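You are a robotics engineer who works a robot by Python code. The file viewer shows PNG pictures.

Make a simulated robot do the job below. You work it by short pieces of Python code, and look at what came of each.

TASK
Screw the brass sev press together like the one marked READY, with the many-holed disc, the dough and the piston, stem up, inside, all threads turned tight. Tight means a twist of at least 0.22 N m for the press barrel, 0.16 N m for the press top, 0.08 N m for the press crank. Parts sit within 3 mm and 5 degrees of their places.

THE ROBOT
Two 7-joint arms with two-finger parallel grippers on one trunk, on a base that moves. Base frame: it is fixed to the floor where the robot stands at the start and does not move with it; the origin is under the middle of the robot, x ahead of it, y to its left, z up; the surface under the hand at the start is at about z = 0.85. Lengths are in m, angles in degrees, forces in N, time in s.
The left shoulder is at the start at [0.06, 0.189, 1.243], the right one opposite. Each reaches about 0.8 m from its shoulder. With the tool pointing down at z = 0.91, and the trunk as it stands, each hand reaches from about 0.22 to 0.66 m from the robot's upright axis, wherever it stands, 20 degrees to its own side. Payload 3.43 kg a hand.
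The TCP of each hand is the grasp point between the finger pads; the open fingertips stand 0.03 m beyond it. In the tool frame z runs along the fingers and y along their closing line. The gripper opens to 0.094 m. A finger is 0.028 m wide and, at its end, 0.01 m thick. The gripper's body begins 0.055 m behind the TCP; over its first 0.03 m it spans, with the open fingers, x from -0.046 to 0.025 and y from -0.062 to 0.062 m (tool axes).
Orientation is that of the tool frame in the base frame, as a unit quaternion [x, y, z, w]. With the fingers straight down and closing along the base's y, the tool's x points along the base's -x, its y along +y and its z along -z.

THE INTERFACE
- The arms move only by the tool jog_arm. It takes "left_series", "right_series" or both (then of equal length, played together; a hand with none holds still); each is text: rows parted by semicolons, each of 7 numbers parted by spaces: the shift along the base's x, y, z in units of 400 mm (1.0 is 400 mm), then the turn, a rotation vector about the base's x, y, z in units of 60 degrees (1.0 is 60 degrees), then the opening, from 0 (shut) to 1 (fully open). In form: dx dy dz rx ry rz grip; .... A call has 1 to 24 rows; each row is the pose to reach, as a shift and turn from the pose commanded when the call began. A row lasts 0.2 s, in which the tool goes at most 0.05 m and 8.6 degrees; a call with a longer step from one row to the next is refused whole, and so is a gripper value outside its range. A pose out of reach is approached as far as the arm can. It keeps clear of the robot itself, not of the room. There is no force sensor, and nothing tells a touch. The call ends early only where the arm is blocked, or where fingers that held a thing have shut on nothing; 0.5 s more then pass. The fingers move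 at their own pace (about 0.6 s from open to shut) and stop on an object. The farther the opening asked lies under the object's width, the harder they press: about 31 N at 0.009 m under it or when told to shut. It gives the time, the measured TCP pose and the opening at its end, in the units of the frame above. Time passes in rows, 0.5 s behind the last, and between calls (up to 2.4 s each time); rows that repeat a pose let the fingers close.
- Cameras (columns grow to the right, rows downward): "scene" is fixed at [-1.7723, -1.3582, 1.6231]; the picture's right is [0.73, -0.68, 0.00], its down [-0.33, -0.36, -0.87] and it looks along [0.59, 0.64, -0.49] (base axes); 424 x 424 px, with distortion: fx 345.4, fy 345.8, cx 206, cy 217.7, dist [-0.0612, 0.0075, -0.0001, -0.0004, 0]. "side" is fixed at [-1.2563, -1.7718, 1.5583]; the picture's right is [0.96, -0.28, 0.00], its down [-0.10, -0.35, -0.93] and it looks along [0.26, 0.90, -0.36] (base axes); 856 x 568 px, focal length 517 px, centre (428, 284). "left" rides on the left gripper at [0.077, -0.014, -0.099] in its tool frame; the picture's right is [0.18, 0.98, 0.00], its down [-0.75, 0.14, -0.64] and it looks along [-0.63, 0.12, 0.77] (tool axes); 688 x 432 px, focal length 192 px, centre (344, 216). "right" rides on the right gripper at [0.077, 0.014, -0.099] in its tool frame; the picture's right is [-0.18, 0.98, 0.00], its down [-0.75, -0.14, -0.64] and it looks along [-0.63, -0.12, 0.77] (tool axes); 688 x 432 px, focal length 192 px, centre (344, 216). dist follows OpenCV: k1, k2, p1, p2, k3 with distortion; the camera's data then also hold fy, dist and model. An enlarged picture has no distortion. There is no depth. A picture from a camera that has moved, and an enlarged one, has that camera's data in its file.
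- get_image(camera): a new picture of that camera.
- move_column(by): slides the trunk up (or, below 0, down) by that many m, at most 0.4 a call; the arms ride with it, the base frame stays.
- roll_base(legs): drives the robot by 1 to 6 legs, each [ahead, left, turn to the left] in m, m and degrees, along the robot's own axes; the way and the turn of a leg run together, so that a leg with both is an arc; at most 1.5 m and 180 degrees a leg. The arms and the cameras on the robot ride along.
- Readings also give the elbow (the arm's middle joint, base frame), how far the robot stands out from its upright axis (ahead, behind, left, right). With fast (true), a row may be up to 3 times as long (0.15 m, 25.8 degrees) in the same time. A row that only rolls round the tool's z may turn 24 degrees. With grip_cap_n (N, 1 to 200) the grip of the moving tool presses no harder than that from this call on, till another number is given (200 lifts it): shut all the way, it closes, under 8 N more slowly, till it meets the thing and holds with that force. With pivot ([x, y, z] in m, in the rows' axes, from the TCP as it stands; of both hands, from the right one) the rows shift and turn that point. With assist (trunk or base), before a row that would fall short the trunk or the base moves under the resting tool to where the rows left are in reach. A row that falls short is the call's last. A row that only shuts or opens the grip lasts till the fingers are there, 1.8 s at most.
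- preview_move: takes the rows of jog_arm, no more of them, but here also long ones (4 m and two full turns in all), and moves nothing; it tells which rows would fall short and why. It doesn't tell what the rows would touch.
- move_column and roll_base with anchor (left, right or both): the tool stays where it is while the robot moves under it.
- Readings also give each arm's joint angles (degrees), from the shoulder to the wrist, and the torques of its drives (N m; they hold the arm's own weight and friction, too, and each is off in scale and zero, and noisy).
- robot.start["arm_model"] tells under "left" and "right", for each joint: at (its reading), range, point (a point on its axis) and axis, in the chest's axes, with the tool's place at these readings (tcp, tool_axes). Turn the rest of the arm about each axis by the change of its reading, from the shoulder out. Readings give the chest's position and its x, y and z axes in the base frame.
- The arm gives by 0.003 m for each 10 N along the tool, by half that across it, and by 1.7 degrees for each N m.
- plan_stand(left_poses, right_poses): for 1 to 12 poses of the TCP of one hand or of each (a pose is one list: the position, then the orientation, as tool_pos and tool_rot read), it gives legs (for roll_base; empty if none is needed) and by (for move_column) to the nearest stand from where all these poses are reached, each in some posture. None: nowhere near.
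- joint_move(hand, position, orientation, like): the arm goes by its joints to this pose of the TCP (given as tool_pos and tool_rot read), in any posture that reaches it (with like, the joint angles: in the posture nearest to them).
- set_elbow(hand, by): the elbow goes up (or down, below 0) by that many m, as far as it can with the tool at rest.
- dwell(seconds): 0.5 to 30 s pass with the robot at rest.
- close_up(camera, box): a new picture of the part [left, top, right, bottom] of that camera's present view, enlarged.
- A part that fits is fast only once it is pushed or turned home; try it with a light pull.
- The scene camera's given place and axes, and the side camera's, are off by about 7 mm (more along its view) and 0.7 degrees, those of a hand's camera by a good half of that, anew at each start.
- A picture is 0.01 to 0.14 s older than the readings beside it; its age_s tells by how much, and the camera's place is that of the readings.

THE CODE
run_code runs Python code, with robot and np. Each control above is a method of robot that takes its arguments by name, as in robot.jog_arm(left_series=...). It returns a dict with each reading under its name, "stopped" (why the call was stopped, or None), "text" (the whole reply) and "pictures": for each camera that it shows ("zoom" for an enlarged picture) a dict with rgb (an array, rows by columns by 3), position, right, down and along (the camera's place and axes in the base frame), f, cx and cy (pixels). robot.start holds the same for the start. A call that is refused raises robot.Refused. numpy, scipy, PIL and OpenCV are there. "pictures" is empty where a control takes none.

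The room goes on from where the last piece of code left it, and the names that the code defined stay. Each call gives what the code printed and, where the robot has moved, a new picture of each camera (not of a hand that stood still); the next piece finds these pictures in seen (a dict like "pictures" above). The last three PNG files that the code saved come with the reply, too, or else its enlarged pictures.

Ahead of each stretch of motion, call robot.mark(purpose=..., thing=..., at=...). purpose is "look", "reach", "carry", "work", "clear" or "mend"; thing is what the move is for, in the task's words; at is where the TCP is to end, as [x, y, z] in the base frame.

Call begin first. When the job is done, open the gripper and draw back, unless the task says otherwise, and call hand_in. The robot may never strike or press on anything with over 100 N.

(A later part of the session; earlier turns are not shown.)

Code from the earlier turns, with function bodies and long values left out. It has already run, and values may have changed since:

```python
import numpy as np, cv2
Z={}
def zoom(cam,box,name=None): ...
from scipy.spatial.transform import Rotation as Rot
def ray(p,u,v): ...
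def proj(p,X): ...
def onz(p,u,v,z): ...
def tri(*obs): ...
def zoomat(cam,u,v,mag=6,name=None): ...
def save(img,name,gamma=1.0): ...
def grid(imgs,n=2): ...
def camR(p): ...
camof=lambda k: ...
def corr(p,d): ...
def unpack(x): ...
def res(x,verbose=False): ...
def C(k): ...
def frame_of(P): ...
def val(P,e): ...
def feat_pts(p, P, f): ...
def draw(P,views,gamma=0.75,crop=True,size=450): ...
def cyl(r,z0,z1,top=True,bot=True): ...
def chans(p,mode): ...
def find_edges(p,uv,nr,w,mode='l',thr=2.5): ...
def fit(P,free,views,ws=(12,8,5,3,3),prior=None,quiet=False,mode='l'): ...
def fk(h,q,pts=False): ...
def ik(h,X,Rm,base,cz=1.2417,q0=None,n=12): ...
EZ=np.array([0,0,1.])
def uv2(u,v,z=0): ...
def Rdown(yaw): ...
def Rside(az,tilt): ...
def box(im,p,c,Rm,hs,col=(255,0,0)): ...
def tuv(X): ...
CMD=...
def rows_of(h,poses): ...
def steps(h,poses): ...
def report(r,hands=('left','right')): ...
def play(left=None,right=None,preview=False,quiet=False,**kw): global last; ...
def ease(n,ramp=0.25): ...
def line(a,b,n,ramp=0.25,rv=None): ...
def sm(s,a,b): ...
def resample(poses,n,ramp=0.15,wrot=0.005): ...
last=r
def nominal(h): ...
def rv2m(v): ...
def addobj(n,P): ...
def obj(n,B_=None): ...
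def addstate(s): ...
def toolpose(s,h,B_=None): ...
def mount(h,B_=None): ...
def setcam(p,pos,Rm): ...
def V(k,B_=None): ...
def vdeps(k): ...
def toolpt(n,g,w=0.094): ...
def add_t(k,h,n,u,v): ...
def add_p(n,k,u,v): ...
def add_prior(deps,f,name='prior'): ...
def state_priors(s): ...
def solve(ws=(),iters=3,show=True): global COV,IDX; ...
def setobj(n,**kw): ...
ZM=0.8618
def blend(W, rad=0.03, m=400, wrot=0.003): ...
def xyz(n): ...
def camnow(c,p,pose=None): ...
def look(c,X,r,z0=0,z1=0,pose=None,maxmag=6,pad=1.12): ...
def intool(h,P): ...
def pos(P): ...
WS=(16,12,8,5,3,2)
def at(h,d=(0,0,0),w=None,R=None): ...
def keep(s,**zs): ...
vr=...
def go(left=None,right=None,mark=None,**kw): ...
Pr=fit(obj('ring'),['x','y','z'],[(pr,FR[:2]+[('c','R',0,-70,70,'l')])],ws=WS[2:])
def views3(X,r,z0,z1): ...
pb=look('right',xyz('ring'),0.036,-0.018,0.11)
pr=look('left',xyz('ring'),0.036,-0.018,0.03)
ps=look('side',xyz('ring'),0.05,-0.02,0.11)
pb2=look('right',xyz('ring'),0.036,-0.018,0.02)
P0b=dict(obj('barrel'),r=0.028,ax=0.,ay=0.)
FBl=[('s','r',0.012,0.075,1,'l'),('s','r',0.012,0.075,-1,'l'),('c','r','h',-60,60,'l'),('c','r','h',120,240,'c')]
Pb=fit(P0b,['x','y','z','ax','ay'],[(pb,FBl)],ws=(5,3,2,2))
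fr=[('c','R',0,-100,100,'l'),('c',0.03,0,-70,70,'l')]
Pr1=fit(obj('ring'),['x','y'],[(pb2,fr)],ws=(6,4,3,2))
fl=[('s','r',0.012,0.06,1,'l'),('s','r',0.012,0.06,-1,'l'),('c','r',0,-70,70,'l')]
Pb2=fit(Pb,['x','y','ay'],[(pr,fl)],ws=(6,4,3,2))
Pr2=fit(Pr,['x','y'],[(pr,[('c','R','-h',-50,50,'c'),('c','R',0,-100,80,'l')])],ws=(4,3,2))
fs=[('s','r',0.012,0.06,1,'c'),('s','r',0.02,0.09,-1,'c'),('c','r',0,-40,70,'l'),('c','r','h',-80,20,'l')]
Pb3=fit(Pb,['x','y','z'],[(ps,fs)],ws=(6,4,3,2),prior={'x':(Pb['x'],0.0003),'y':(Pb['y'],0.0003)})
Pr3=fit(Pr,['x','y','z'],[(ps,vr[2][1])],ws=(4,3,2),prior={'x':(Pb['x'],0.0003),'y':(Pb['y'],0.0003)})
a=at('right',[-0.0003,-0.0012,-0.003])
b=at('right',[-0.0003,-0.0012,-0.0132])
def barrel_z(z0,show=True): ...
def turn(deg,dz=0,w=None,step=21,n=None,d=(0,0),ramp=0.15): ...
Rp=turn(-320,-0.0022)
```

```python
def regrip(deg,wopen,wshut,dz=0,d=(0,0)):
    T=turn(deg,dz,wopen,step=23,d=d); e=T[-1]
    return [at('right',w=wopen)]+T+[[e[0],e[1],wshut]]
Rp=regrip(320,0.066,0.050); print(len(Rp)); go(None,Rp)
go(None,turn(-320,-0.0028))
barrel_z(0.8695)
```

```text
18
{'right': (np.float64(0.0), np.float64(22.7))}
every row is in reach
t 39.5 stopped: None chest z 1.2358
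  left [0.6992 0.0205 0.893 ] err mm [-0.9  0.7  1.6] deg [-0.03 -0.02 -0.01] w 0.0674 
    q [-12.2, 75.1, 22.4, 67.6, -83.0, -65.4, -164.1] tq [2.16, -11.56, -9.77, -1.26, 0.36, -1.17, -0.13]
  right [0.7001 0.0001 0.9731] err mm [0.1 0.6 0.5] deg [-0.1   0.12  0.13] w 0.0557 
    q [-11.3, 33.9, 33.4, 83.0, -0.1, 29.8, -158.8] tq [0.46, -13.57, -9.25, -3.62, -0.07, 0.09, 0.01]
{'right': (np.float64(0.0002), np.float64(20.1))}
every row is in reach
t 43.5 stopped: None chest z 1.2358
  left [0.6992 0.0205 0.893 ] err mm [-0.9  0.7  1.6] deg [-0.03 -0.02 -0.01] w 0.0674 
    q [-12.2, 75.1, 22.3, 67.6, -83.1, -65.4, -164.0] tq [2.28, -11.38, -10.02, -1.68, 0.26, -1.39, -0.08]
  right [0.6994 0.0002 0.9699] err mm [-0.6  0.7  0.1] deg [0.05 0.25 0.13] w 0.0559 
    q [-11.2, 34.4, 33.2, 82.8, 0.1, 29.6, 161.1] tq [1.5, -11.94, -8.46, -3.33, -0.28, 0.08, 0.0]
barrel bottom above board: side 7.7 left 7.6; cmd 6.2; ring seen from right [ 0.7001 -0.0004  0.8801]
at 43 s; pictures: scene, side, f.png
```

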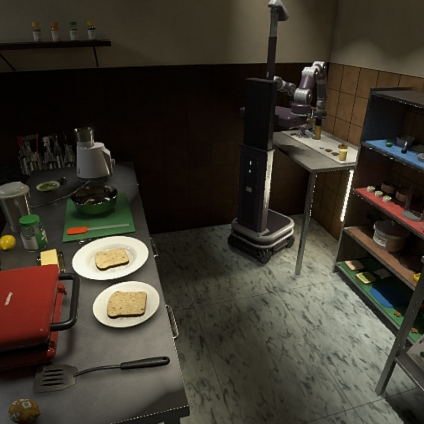

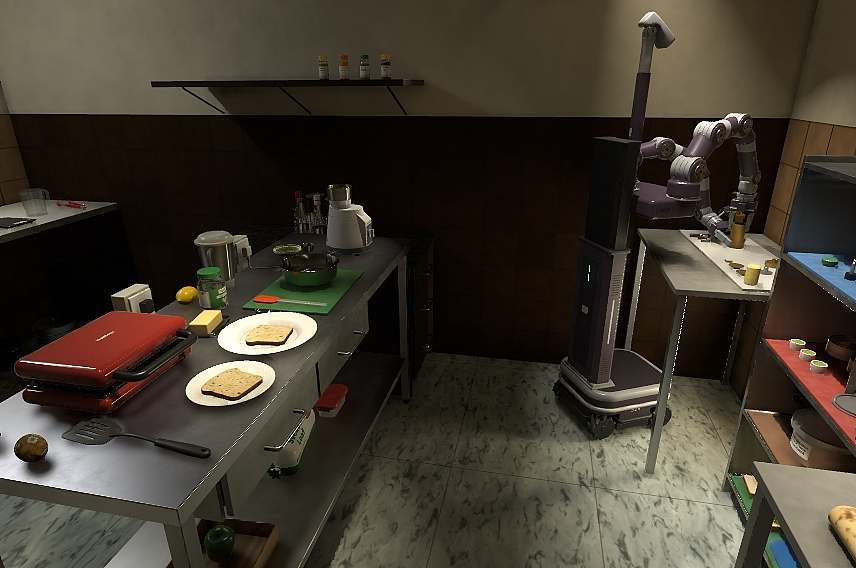

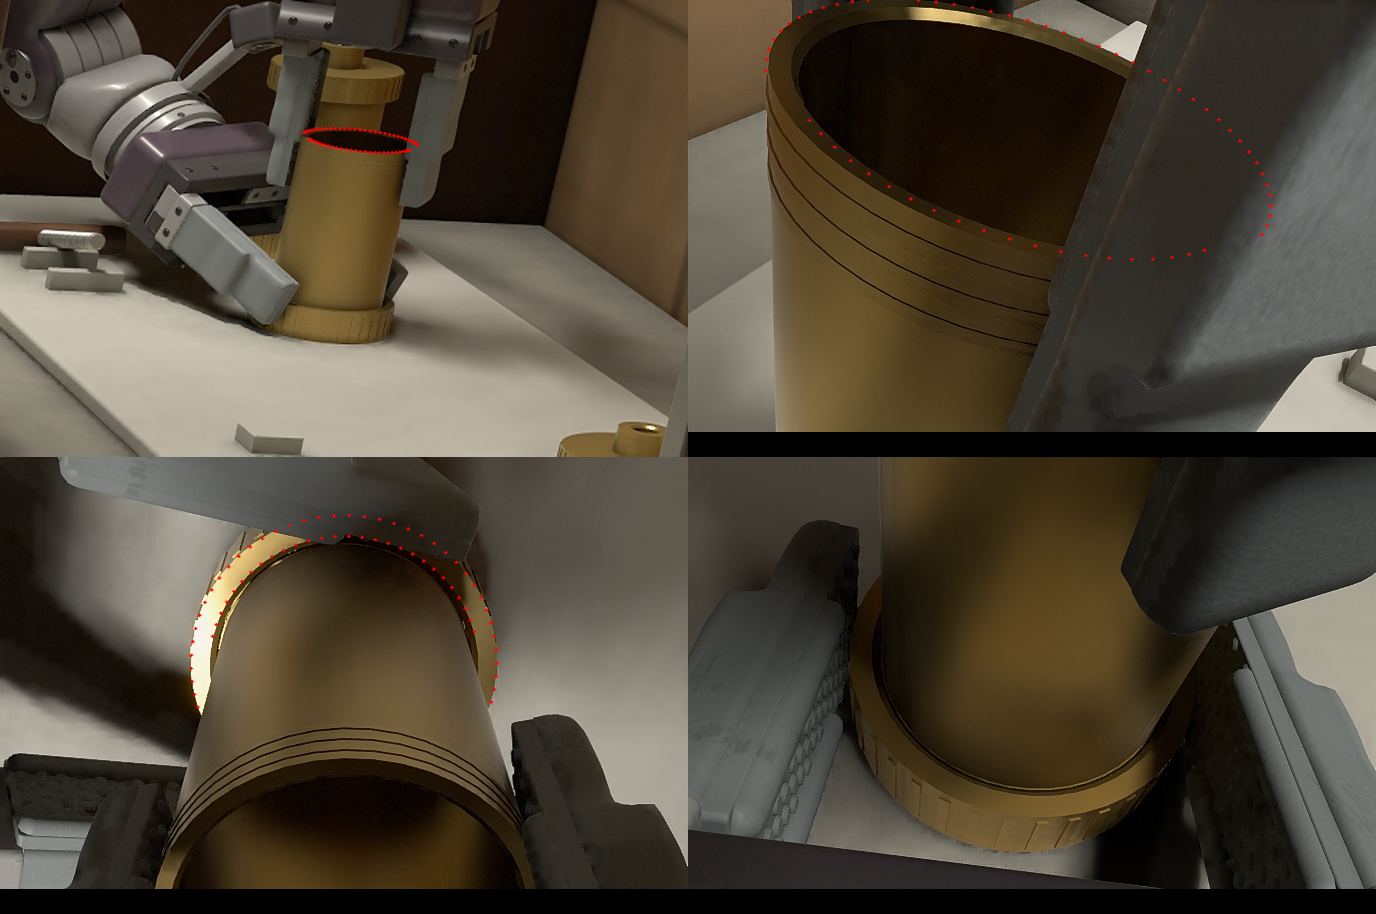

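```python
go(None,regrip(190,0.066,0.050),quiet=True)
def tq(): 
    e=np.degrees((Rot.from_quat(last['right_tool_rot'])*Rot.from_matrix(CMD['right'][1]).inv()).as_rotvec())
    el=np.degrees((Rot.from_quat(last['left_tool_rot'])*Rot.from_matrix(CMD['left'][1]).inv()).as_rotvec())
    print('  t',last['time'],'J7',last['right_joint angles'][6],'tq',last['right_joint torques'][6],'lag',e[2].round(2),'w',last['right_width'],'| left yaw',el[2].round(2),'tq',list(map(float,last['left_joint torques'])))
    return last['right_joint torques'][6]
tq()
play(None,turn(-72,-0.0006,step=18),quiet=True); t=tq(); tot=72
while t<0.33 and tot<130:
    s=10 if t<0.12 else 5
    play(None,turn(-s,-s/360*0.003,n=2),quiet=True); tot+=s; print(tot,end=''); t=tq()
barrel_z(0.8688)
```

```text
{'right': (np.float64(0.0), np.float64(21.4))}
every row is in reach
  t 46.8 J7 -28.7 tq 0.0 lag -0.01 w 0.0558 | left yaw -0.01 tq [2.02, -11.43, -10.43, -1.59, 0.44, -1.39, -0.09]
  t 48.3 J7 43.1 tq 0.02 lag -0.16 w 0.0558 | left yaw -0.06 tq [1.99, -11.26, -9.89, -1.67, 0.42, -1.35, -0.14]
82  t 49.0 J7 53.4 tq -0.01 lag -0.35 w 0.0562 | left yaw -0.15 tq [2.3, -11.19, -9.82, -1.59, 0.31, -1.29, -0.09]
92  t 49.7 J7 62.3 tq 0.52 lag 0.92 w 0.0562 | left yaw -0.6 tq [1.76, -10.75, -9.42, -0.92, 0.25, -1.41, 0.07]
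barrel bottom above board: side 6.6 left 6.8; cmd 5.4; ring seen from right [ 0.7002 -0.0007  0.88  ]
at 50 s; pictures: scene, right, side, f.png
```

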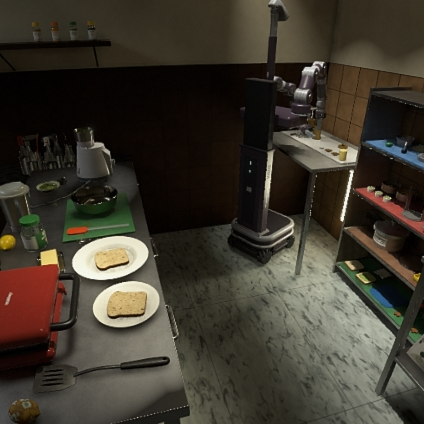

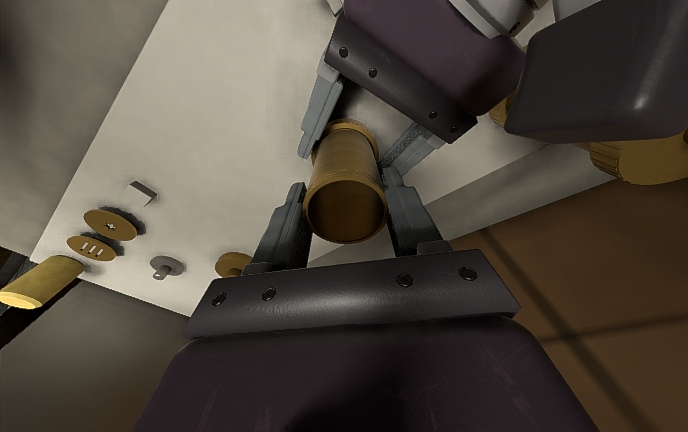

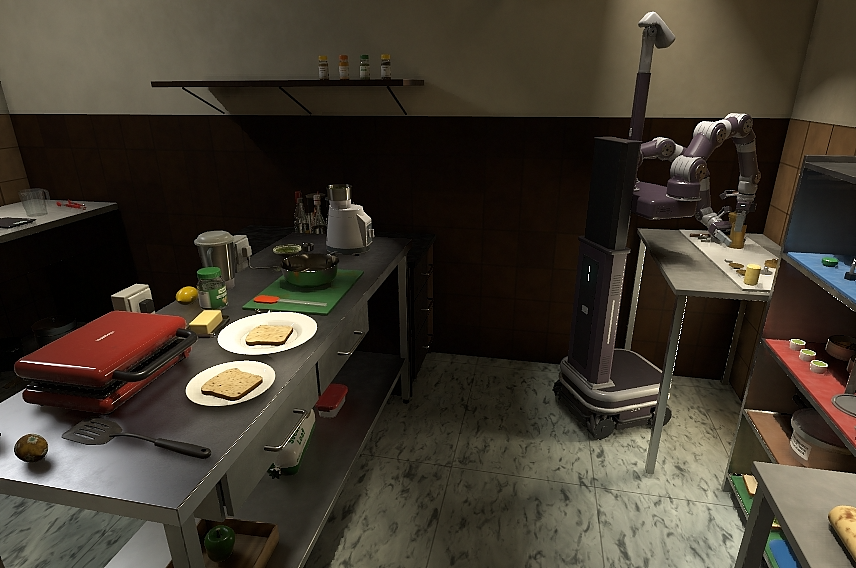

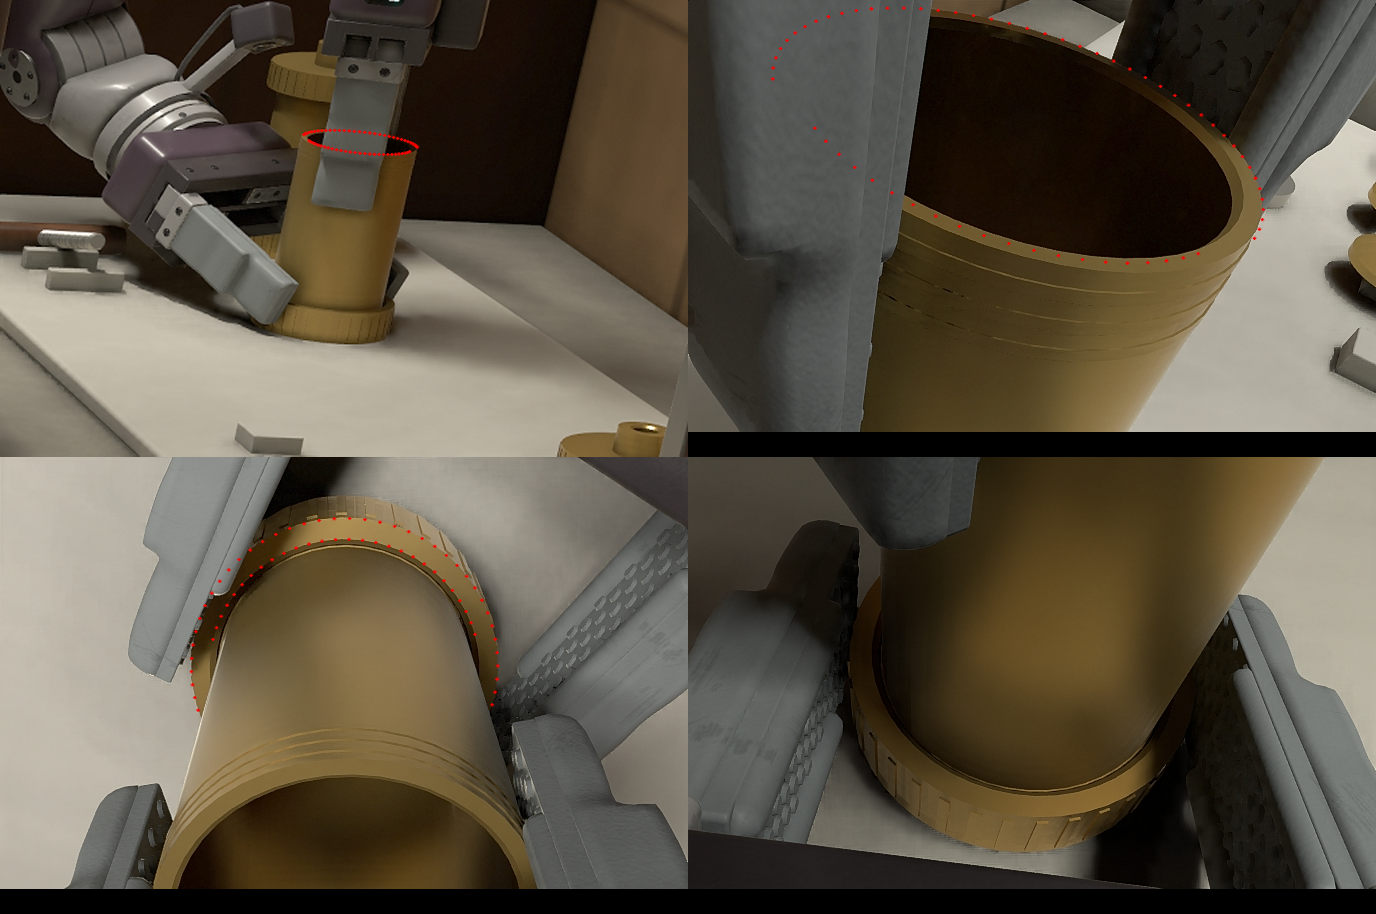

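```python
AXR=np.array([0.7000,-0.0005,0]); dx=xyz('dough')*[1,1,0]
o=at('right',w=0.066)
Wp=[o,[o[0]+0.062*EZ,o[1],0.066],[dx+1.005*EZ,Rdown(-30),0.062],[dx+0.9505*EZ,Rdown(-30),0.062]]
go(None,[o]+resample(blend(Wp,0.025),20,0.3),('reach','dough'))
pg=look('right',xyz('dough'),0.03,-0.07,0.005)
FG=[('s','r',-0.064,-0.02,1,'c'),('s','r',-0.064,-0.02,-1,'c'),('c','r','-c',-70,70,'l'),('c','rt',0,-80,80,'l'),('c','r','-c',120,240,'c')]
Pg=fit(obj('dough'),['x','y','z'],[(pg,FG)],ws=WS[1:]); print(intool('right',Pg))
pl=look('left',AXR+0.9688*EZ,0.03,-0.01,0.003); fl=[('c',0.0258,'h',-50,50,'l'),('c','r','h',80,280,'c'),('s','r',0.07,0.088,1,'c'),('s','r',0.07,0.088,-1,'c')]
PbL=fit(dict(x=0.7005,y=-0.0002,z=0.8686,r=0.028,h=0.1),['x','y','z'],[(pl,fl)],ws=WS[1:])
save(grid(draw(Pg,[(pg,FG)],crop=False,size=688)+draw(PbL,[(pl,fl)],crop=False,size=688)),'f.png')
```

```text
{'right': (np.float64(0.0396), np.float64(1.7))}
every row is in reach
t 54.6 stopped: None chest z 1.2356
  left [0.699  0.0206 0.8917] err mm [-1.1  0.8  0.3] deg [ 0.08 -0.04  0.1 ] w 0.0674 
    q [-12.0, 75.1, 22.3, 67.5, -83.3, -65.4, -164.0] tq [-0.24, -12.06, -10.67, -1.58, 0.43, -1.81, -0.07]
  right [ 0.3754 -0.3888  0.9517] err mm [-2.3  0.6  1.2] deg [ 0.05 -0.25  0.09] w 0.063 
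    q [75.0, 23.3, 43.6, 99.7, 0.9, 13.3, -46.0] tq [0.3, -11.1, -8.17, -2.39, 0.02, -0.07, 0.02]
x=0.3791(0.1) y=-0.3898(0.1) z=0.9312(0.2) n 107 med 0.24
[-1.3239  0.3417 19.26  ]
x=0.7005(0.0) y=-0.0006(0.1) z=0.8682(0.0) n 87 med 0.01
at 55 s; pictures: scene, right, side, f.png
```

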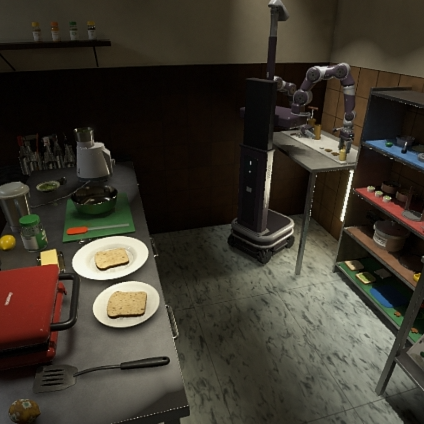

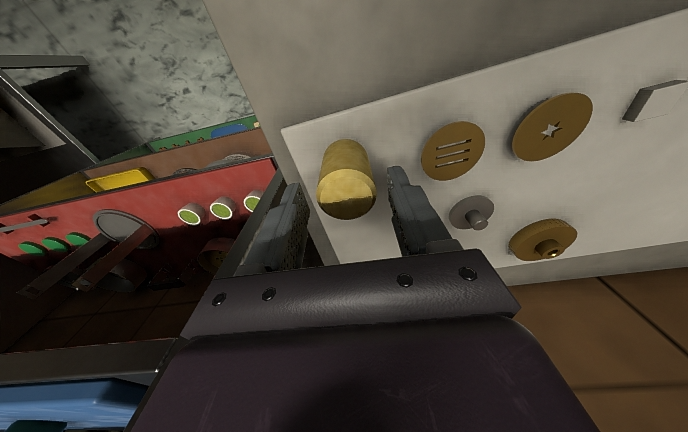

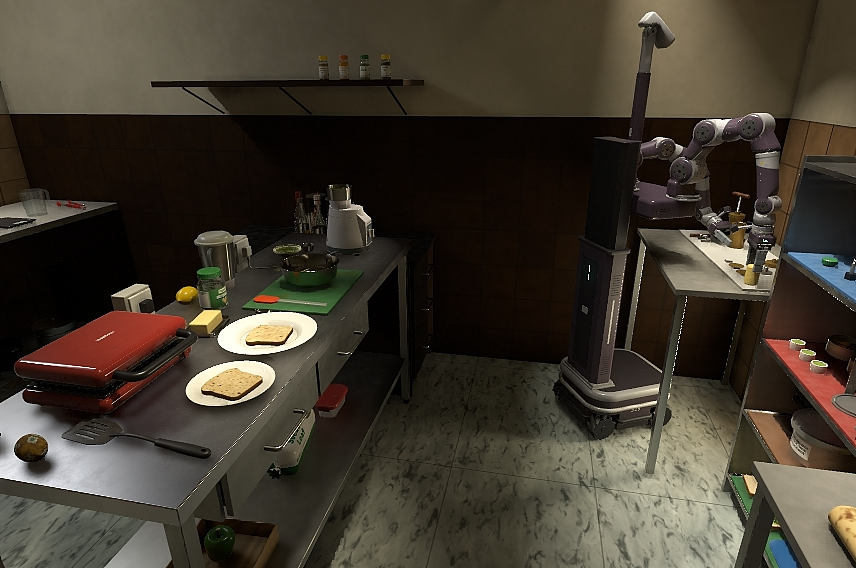

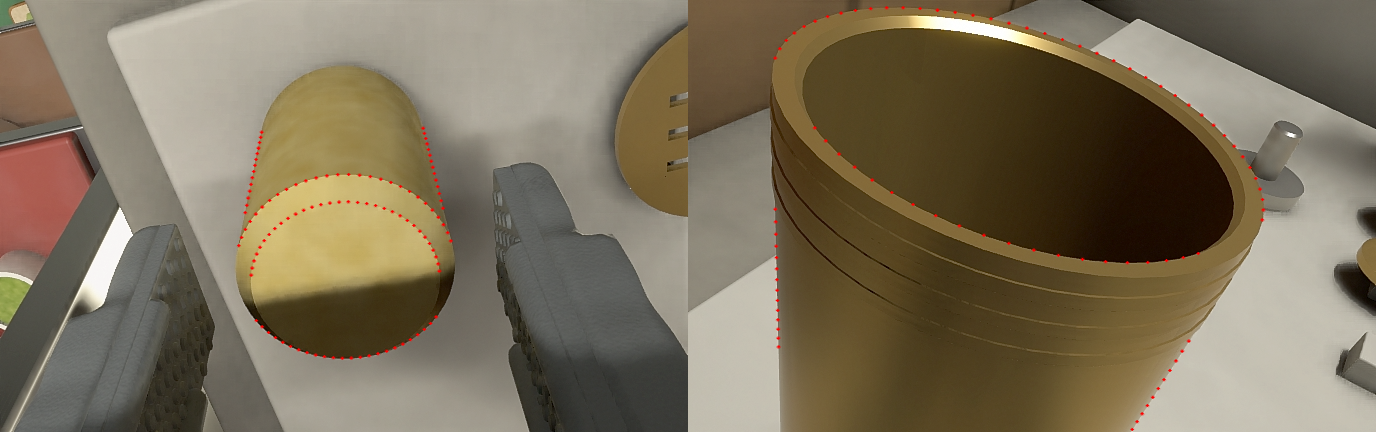

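```python
d=[0.0014,-0.0004,-0.0007]; w=0.0405
play(None,[at('right',d,0.053),at('right',d,0.045),at('right',d,w),at('right',d,w)])
assert 0.0415<last['right_width']<0.047
Wp=[CMD['right'],at('right',[0,0,0.07]),[AXR+[-0.05,-0.07,1.088],Rdown(-3),w],[AXR+1.088*EZ,Rdown(0),w],[AXR+1.064*EZ,Rdown(0),w]]
go(None,resample(blend(Wp,0.03),22,0.35),('carry','dough',AXR+1.0*EZ))
pg=look('right',AXR+0.9688*EZ,0.032,-0.01,0.08); ps=look('side',AXR+0.9688*EZ,0.04,-0.02,0.08); pl=look('left',AXR+0.9688*EZ,0.03,-0.01,0.012)
P=dict(obj('dough'),ax=0.,ay=0.); P.update(zip('xyz',CMD['right'][0]-0.0186*EZ))
Pg=fit(P,['x','y','z','ax','ay'],[(pg,[f[:5]+('l',) for f in FG])],ws=WS[2:]); print(intool('right',Pg))
o,Rm=frame_of(Pg); bot=o+Rm@[0,0,-0.07]; print('dough bottom',bot)
fb=[('c','r','h',-110,110,'l'),('c',0.0258,'h',-80,80,'l')]
Pb=fit(dict(PbL,z=0.8688,x=0.7),['x','y'],[(pg,fb)],ws=(5,3,2)); print('offset',(bot-pos(Pb))*1000)
save(grid(draw(Pg,[(pg,FG)],crop=False,size=688)+draw(Pb,[(pg,fb)],crop=False,size=688)+draw(Pg,[(ps,FG),(pl,FG+[('c','r',-0.066,-80,80)])],crop=False,size=688)),'f.png')
```

```text
t 56.2 stopped: None chest z 1.2356
  left [0.699  0.0206 0.8916] err mm [-1.1  0.8  0.2] deg [ 0.08 -0.04  0.1 ] w 0.0674 
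    q [-12.0, 75.1, 22.3, 67.5, -83.3, -65.4, -164.0] tq [0.72, -11.76, -10.54, -1.87, 0.42, -2.04, -0.15]
  right [ 0.379  -0.39    0.9488] err mm [-0.1 -0.2 -1. ] deg [ 0.11 -0.03  0.09] w 0.0442 
    q [74.6, 23.7, 43.5, 99.4, 0.4, 13.4, -45.2] tq [-0.03, -10.23, -8.38, -2.95, 0.08, 0.05, -0.07]
{'right': (np.float64(0.037), np.float64(2.4))}
every row is in reach
t 61.0 stopped: None chest z 1.2359
  left [0.699  0.0205 0.8916] err mm [-1.1  0.7  0.2] deg [-0.03 -0.02 -0.01] w 0.0674 
    q [-12.1, 75.0, 22.4, 67.7, -83.1, -65.3, -164.2] tq [1.36, -11.45, -10.89, -2.19, 0.31, -1.83, -0.06]
  right [ 0.6998 -0.0005  1.0663] err mm [-0.2  0.   2.3] deg [ 0.11 -0.23 -0.11] w 0.0442 
    q [-11.2, 23.7, 27.2, 88.5, 0.1, 40.2, 11.2] tq [0.72, -13.14, -9.86, -4.64, 0.09, -0.04, -0.09]
x=0.6991(0.1) y=-0.0004(0.0) z=1.0461(0.2) ax=-0.0048(1.7) ay=-0.0002(2.9) n 113 med 0.24
[ 0.9039  0.0909 17.8683]
dough bottom [ 0.6991 -0.0007  0.9761]
x=0.6998(0.1) y=0.0003(0.1) n 76 med 0.24
offset [ -0.6487  -1.0126 107.3325]
at 61 s; pictures: scene, right, side, f.png
```

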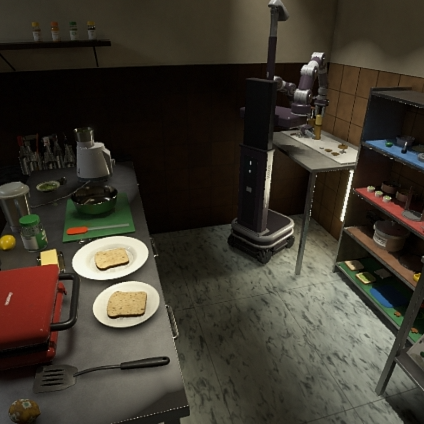

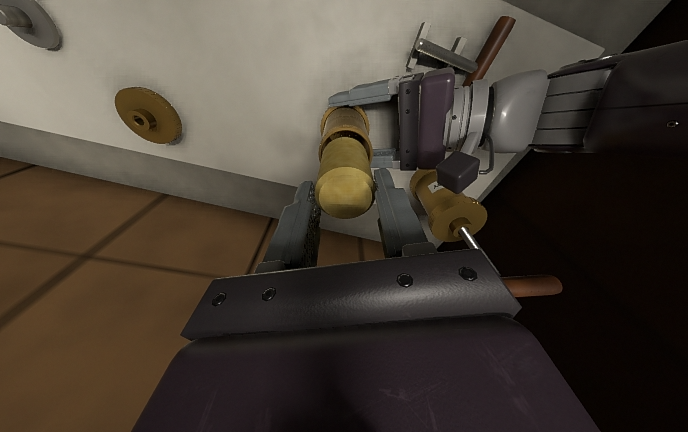

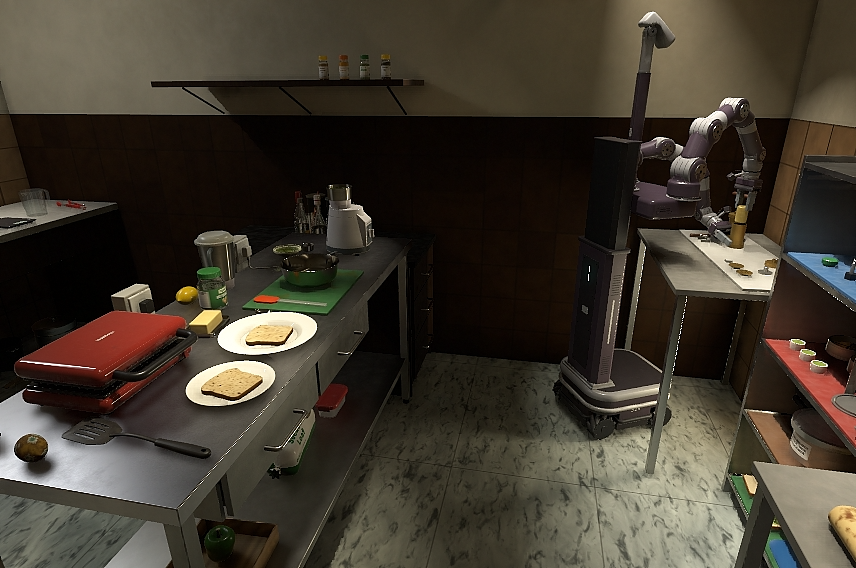

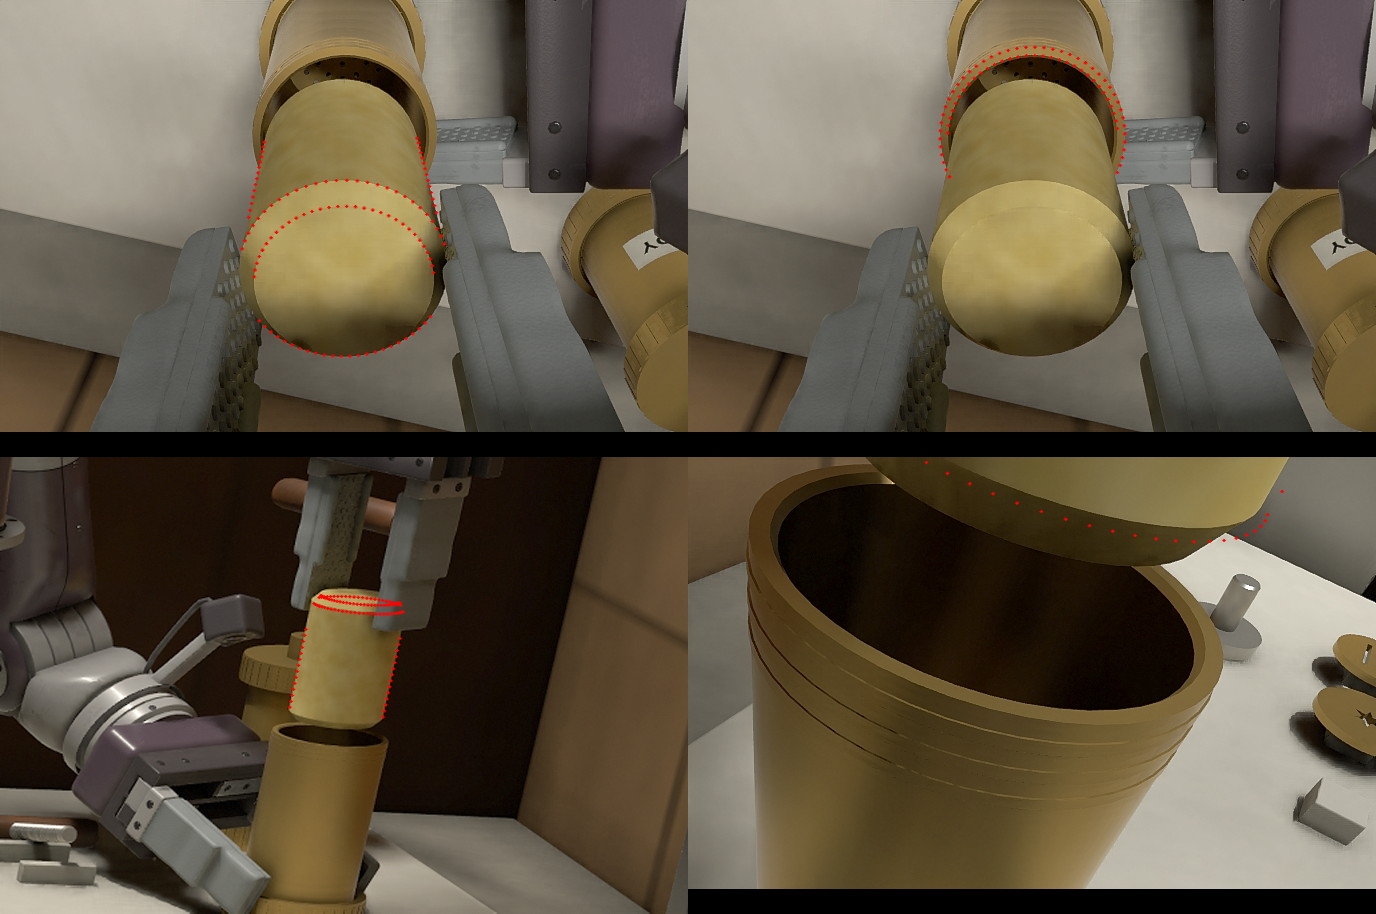

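```python
keep(4,r4crank=('right',462,52,5),r4top=('right',148,115,6),r4ready=('right',455,210,5))
a=at('right',[0.0004,0.0004,-0.064])
go(None,line(CMD['right'],a,8,0.4)+[[a[0],a[1],0.047],[a[0],a[1],0.052]])
pg=look('right',AXR+0.9688*EZ,0.032,-0.03,0.02); pl=look('left',AXR+0.9688*EZ,0.03,-0.01,0.012)
save(grid([pg['rgb'],pl['rgb'],Z['r4crank']['rgb']]),'f.png',0.6)
```

```text
{'right': (np.float64(0.0118), np.float64(0.0))}
every row is in reach
t 63.1 stopped: None chest z 1.2359
  left [0.699  0.0205 0.8916] err mm [-1.1  0.7  0.2] deg [ 0.08  0.01 -0.12] w 0.0674 
    q [-12.1, 75.0, 22.4, 67.7, -83.1, -65.3, -164.1] tq [1.34, -11.47, -10.85, -1.74, 0.37, -1.67, -0.06]
  right [0.7011 0.0009 1.0018] err mm [0.7 1.  1.8] deg [ 0.11  0.   -0.11] w 0.0524 
    q [-11.3, 31.0, 30.6, 85.9, 0.2, 32.4, 11.1] tq [0.37, -12.53, -9.69, -4.48, 0.14, 0.09, -0.01]
at 63 s; pictures: scene, right, side, f.png
```

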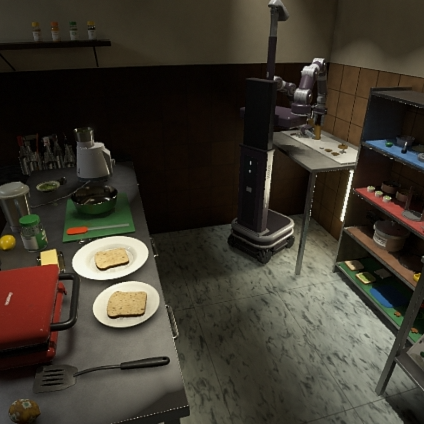

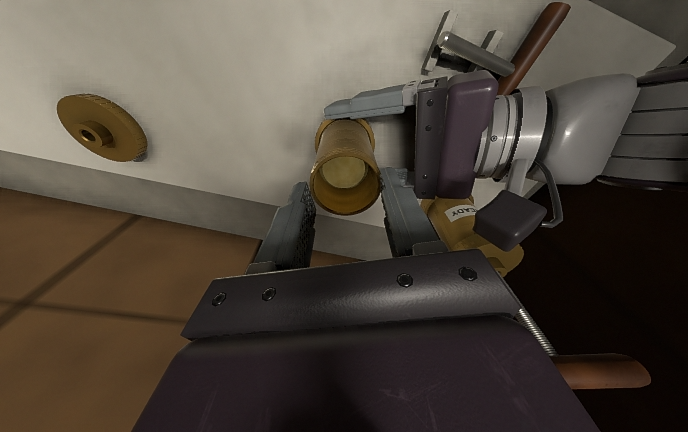

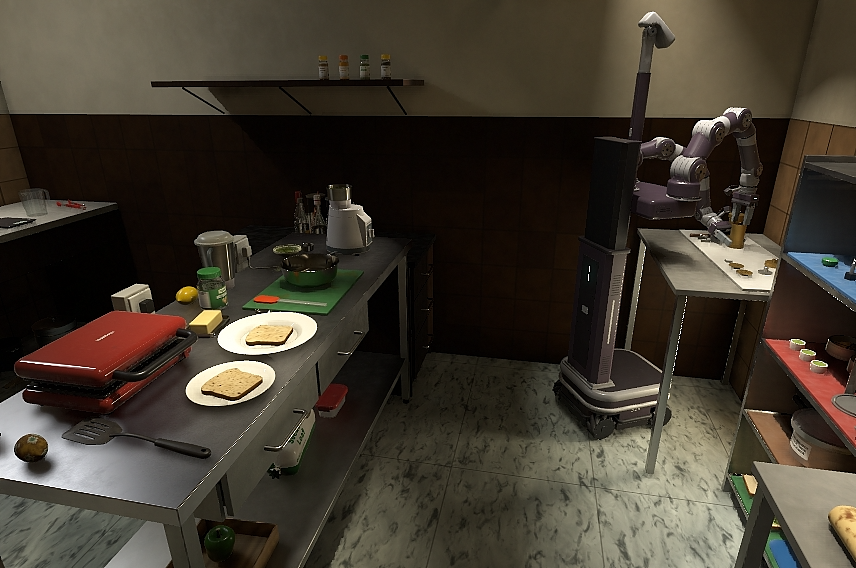

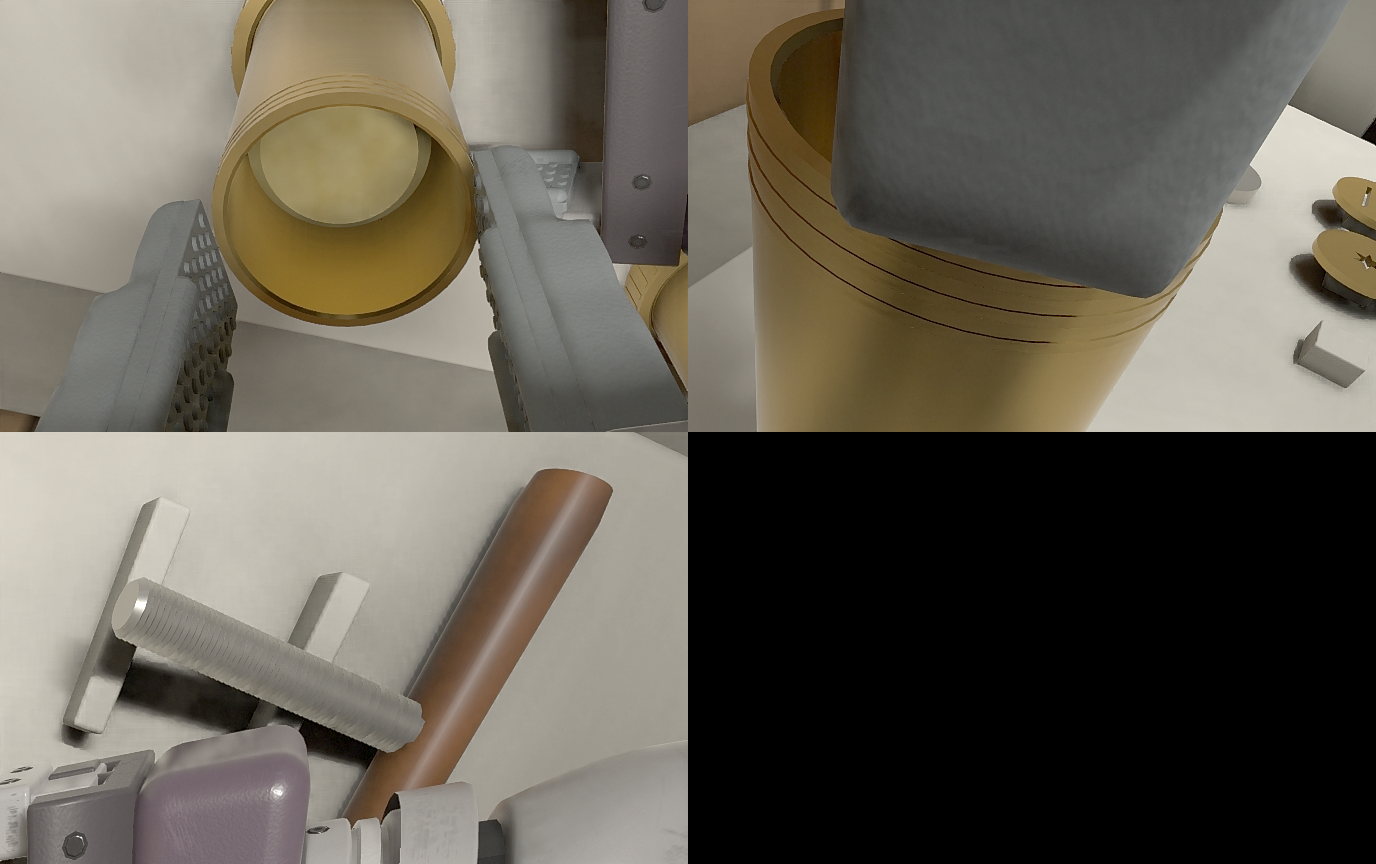

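```python
fb=[('c','r','h',110,250,'c'),('c','r','h',-60,60,'l'),('c',0.0258,'h',-30,30,'l')]
Pb=fit(dict(PbL,z=0.8688,x=0.7),['x','y','z'],[(pg,fb[:2])],ws=(8,5,3,2))
Pg=fit(dict(obj('dough'),x=Pb['x'],y=Pb['y']-0.001,z=Pb['z']+0.07),['x','y','z'],[(pg,[('c','rt',0,85,275,'l'),('c','r','-c',100,260,'l')])],ws=(5,4,3,2)); print('dough top - barrel foot',(pos(Pg)-pos(Pb))*1000)
px=xyz('piston')*[1,1,0]+[0.0006,-0.0004,0]
Wp=[CMD['right'],at('right',[0,-0.003,0.022]),[AXR+[-0.03,-0.07,1.02],Rdown(6),0.05],[px+0.965*EZ,Rdown(30),0.034],[px+0.9085*EZ,Rdown(30),0.034]]
go(None,resample(blend(Wp,0.028),18,0.3),('reach','piston'))
pp=look('right',xyz('piston'),0.03,-0.007,0.02)
FP=[('c','r',0,-65,65,'l'),('c','rs',0,-60,60,'l'),('c','rs-0.001','h',-180,175,'l')]
Pp=fit(dict(obj('piston'),x=px[0],y=px[1]),['x','y','z'],[(pp,FP)],ws=WS[2:]); print(intool('right',Pp))
save(grid(draw(Pp,[(pp,FP)],crop=False,size=688),1),'f.png')
```

```text
x=0.6999(0.1) y=0.0002(0.1) z=0.8668(0.2) n 55 med 0.04
x=0.6986(0.4) y=-0.0011(0.1) z=0.9375(0.6) n 73 med 0.02
dough top - barrel foot [-1.3015 -1.3042 70.7367]
{'right': (np.float64(0.0311), np.float64(2.6))}
every row is in reach
t 67.3 stopped: None chest z 1.2363
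  left [0.699  0.0206 0.8917] err mm [-1.1  0.8  0.3] deg [ 0.08  0.01 -0.12] w 0.0674 
    q [-12.0, 75.0, 22.3, 67.7, -83.2, -65.3, -164.1] tq [0.26, -11.95, -10.69, -1.94, 0.58, -1.71, -0.15]
  right [ 0.5263 -0.3177  0.9092] err mm [-0.7 -1.2  0.7] deg [-0.   -0.    0.38] w 0.0335 
    q [45.5, 32.5, 43.4, 93.8, 0.3, 10.2, -76.1] tq [-0.08, -11.41, -7.94, -2.73, -0.02, -0.02, 0.01]
x=0.5273(0.1) y=-0.3151(0.0) z=0.8680(0.2) n 117 med 0.02
[-0.9442  1.0457 40.5006]
at 67 s; pictures: scene, right, side, f.png
```

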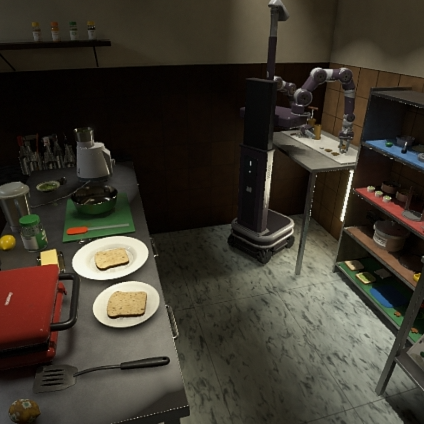

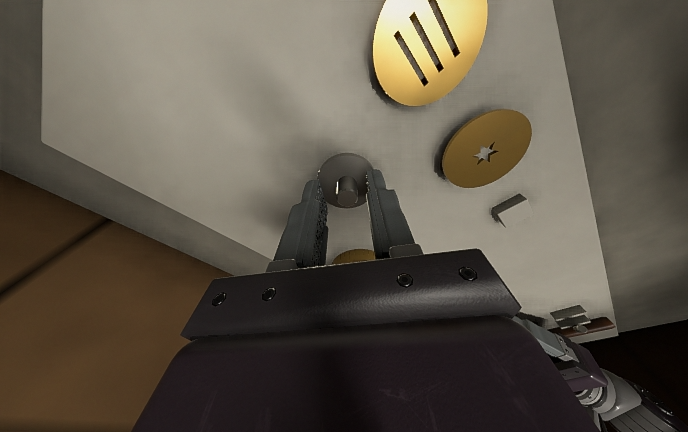

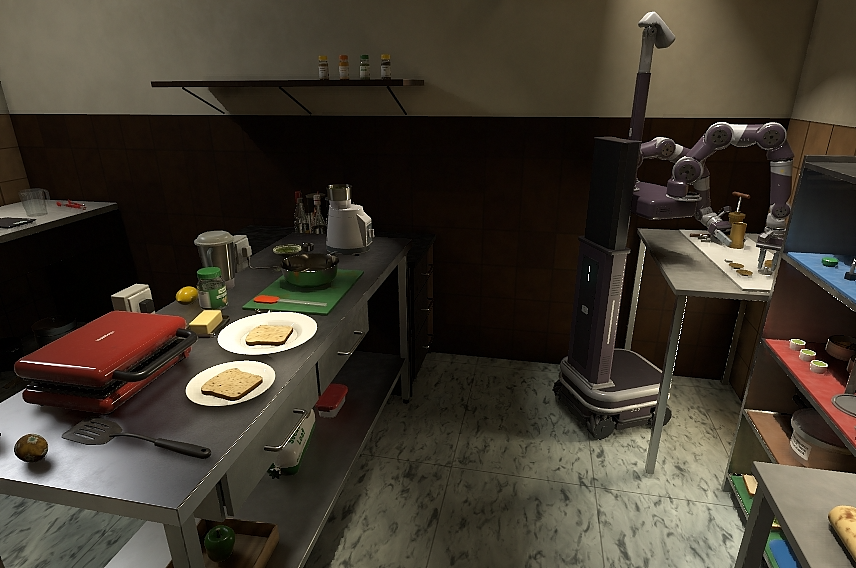

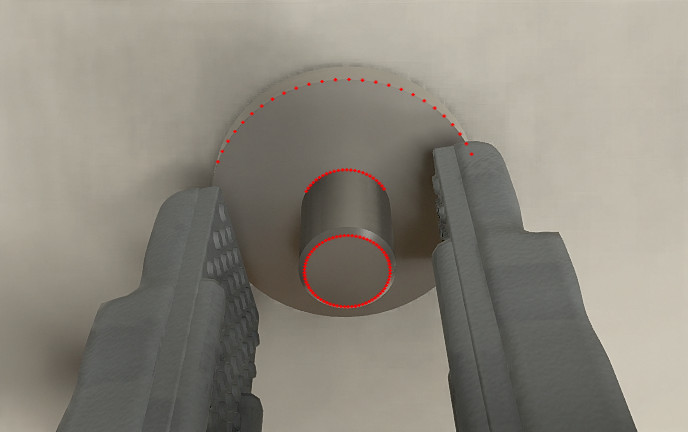

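```python
d=[0.0003,0.0014,-0.0008]; w=0.0125
play(None,[at('right',d,0.024),at('right',d,0.0175),at('right',d,w),at('right',d,w)])
assert 0.0135<last['right_width']<0.018
AXR=np.array([0.7002,-0.0001,0])
Wp=[CMD['right'],at('right',[0,0,0.06]),[AXR+[-0.035,-0.07,1.045],Rdown(55),w],[AXR+1.045*EZ,Rdown(60),w],[AXR+1.0195*EZ,Rdown(60),w]]
go(None,resample(blend(Wp,0.03),18,0.35),('carry','piston',AXR+0.986*EZ))
pp=look('right',AXR+0.9688*EZ,0.032,-0.01,0.035); pl=look('left',AXR+0.9688*EZ,0.03,-0.01,0.014); ps=look('side',AXR+0.9688*EZ,0.04,-0.02,0.04)
P=dict(obj('piston'),ax=0.,ay=0.); P.update(zip('xyz',CMD['right'][0]-0.0397*EZ))
FP2=[('c','r',0,-45,45,'l'),('c','rs',0,-60,60,'l'),('c','rs-0.001','h',-180,175,'l'),('c','r',0,165,195,'l')]
Pp=fit(P,['x','y','z'],[(pp,FP2)],ws=WS[2:]); print(intool('right',Pp))
fb=[('c','r','h',-80,80,'l'),('c',0.0258,'h',-60,60,'l')]
Pb=fit(dict(PbL,z=0.8678,x=0.7),['x','y'],[(pp,fb)],ws=(5,3,2)); print('offset',(pos(Pp)-pos(Pb))*1000)
save(grid(draw(Pp,[(pp,FP2)],crop=False,size=688)+draw(Pb,[(pp,fb)],crop=False,size=688)+draw(Pp,[(ps,FP2),(pl,[('c','r',-0.006,-80,80),('c','r',0,-80,80)])],crop=False,size=688)),'f.png')
```

```text
t 68.4 stopped: None chest z 1.2363
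  left [0.699  0.0206 0.8917] err mm [-1.1  0.8  0.3] deg [ 0.08  0.01 -0.12] w 0.0674 
    q [-12.0, 75.0, 22.3, 67.6, -83.3, -65.3, -164.0] tq [0.18, -12.23, -11.0, -1.94, 0.32, -1.67, -0.01]
  right [ 0.5263 -0.3155  0.9074] err mm [-1.  -0.4 -0.3] deg [0.11 0.03 0.38] w 0.0154 
    q [45.3, 32.7, 43.4, 93.7, 0.1, 10.3, -75.7] tq [0.09, -11.5, -8.55, -2.86, 0.11, -0.16, -0.06]
{'right': (np.float64(0.0335), np.float64(2.9))}
every row is in reach
t 72.4 stopped: None chest z 1.2359
  left [0.699  0.0206 0.8916] err mm [-1.1  0.8  0.2] deg [ 0.08 -0.04  0.1 ] w 0.0674 
    q [-12.1, 75.0, 22.4, 67.7, -83.1, -65.3, -164.2] tq [1.06, -11.75, -10.95, -2.18, 0.45, -1.56, -0.07]
  right [ 0.6995 -0.0001  1.0203] err mm [-0.7 -0.   0.8] deg [ 0.1   0.06 -0.25] w 0.0154 
    q [-11.2, 28.7, 29.5, 87.2, 0.1, 34.5, -48.8] tq [0.41, -13.59, -9.66, -4.24, 0.1, -0.07, -0.03]
x=0.7002(0.1) y=-0.0001(0.1) z=0.9804(0.3) n 96 med 0.26
[-0.0384 -0.0054 39.062 ]
x=0.7002(0.1) y=-0.0005(0.1) n 41 med 0.54
offset [  0.0321   0.4607 112.638 ]
at 72 s; pictures: scene, right, side, f.png
```

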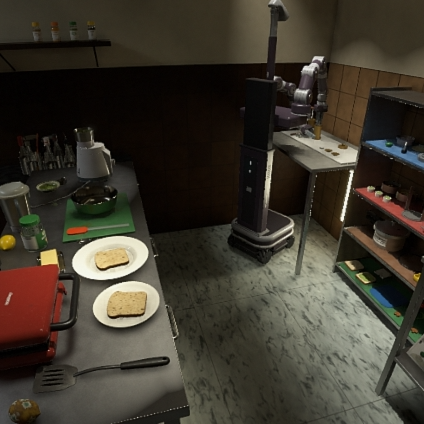

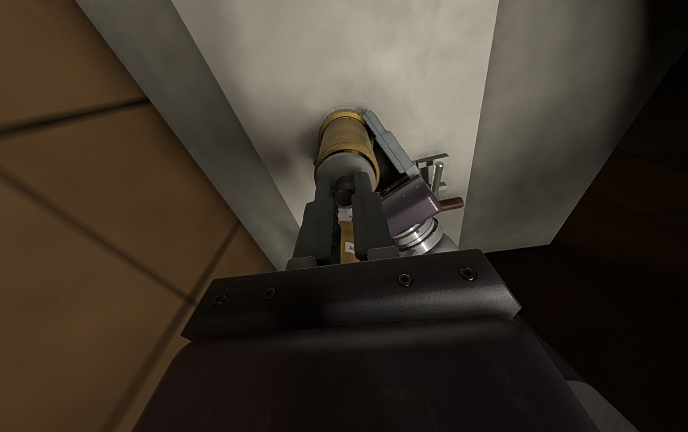

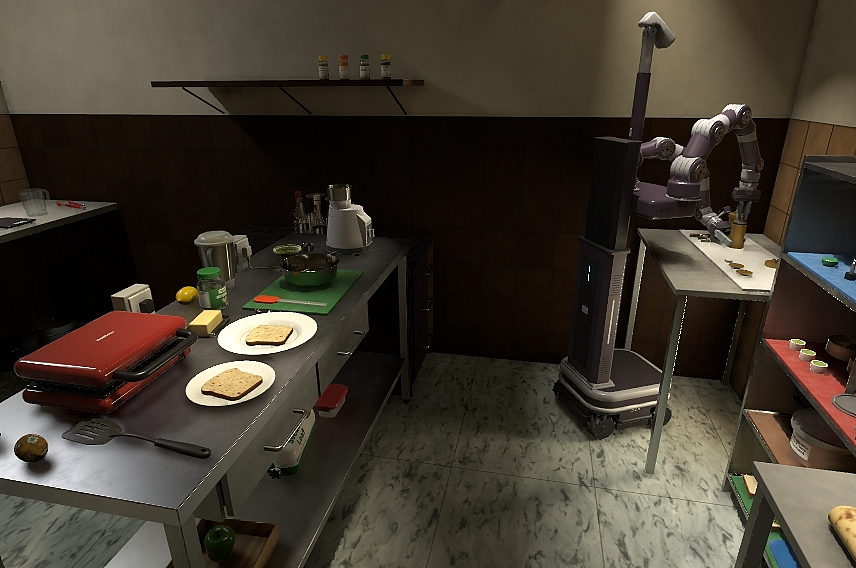

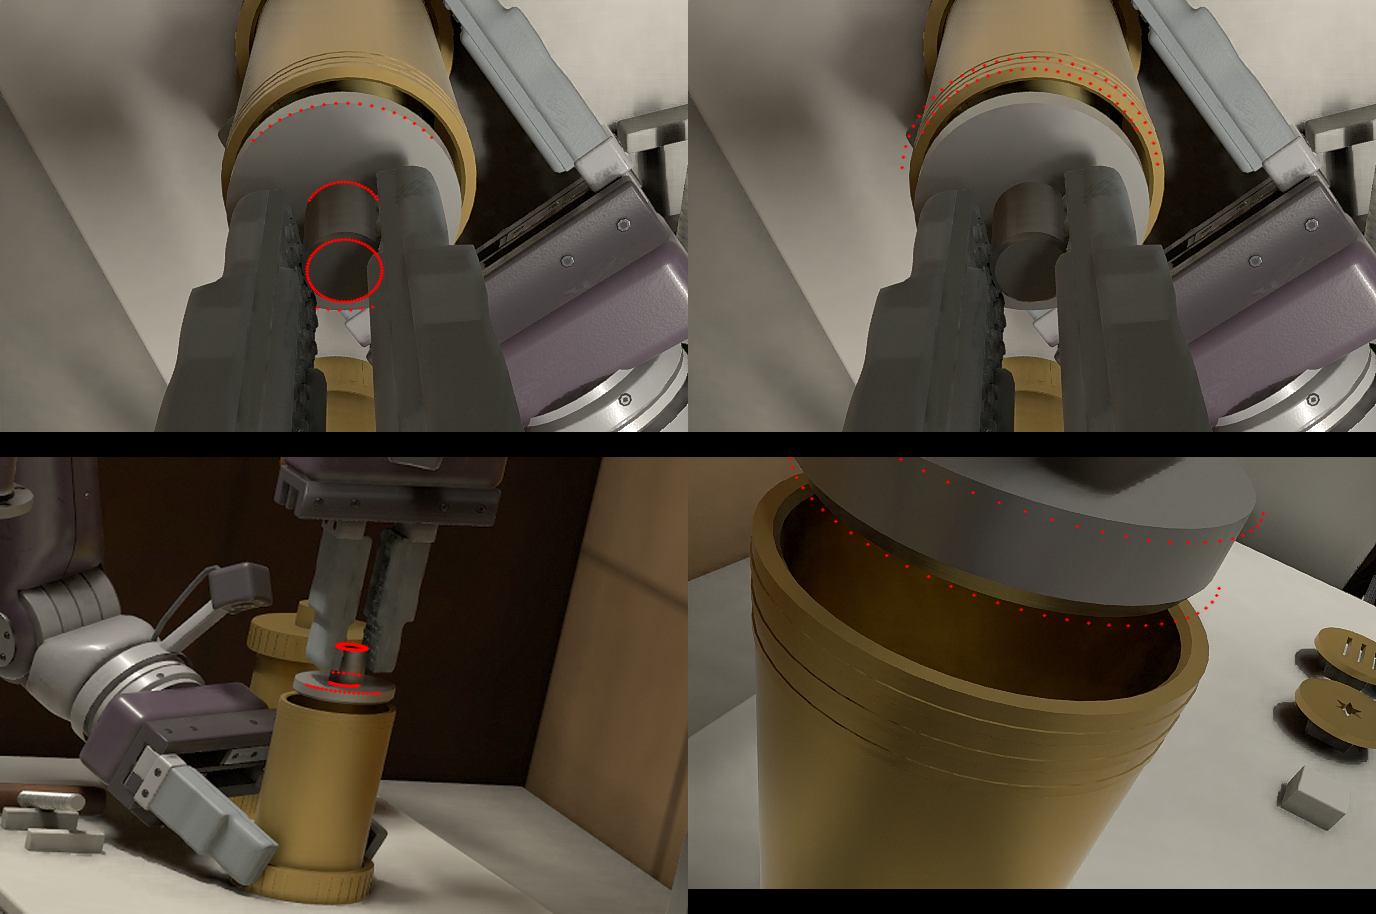

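```python
fb=[('c','r','h',-85,-60,'c'),('c','r','h',60,85,'c'),('c',0.0258,'h',-50,50,'l')]
Pb=fit(dict(PbL,z=0.8678,x=0.7,y=0.002),['x','y'],[(pp,fb)],ws=(6,4,3,2)); print('right cam offset',(pos(Pp)-pos(Pb))*1000)
fl2=[('c',0.0258,'h',-60,60,'l'),('c','r','h',-60,60,'l'),('s','r',0.07,0.088,1,'c'),('s','r',0.07,0.088,-1,'c')]
Pb2=fit(PbL,['x','y','z'],[(pl,fl2)],ws=(6,4,3,2))
fp=[('c','r',0,-40,110,'l'),('c','r','-t',-70,70,'l'),('s','r','-t',0,1,'l')]
Pp2=fit(dict(Pp,y=-0.002,t=0.005,z=Pp['z']+0.0003),['x','y','z','t'],[(pl,fp)],ws=(10,8,6,4,3,2)); print('left cam offset',(pos(Pp2)-pos(Pb2))*1000)
save(grid(draw(Pb,[(pp,fb)],size=688)+draw(Pp2,[(pl,fp)],crop=False,size=688)+draw(Pb2,[(pl,fl2)],crop=False,size=688)),'f.png')
```

```text
x=0.7001(0.1) y=0.0018(0.1) n 32 med 0.26
right cam offset [  0.0974  -1.8196 112.638 ]
x=0.7005(0.0) y=-0.0008(0.1) z=0.8682(0.0) n 78 med 0.24
x=0.7007(0.1) y=-0.0020(0.2) z=0.9806(0.1) t=0.0055(0.0) n 67 med 0.01
left cam offset [  0.2436  -1.2876 112.4397]
at 72 s; pictures: f.png
```

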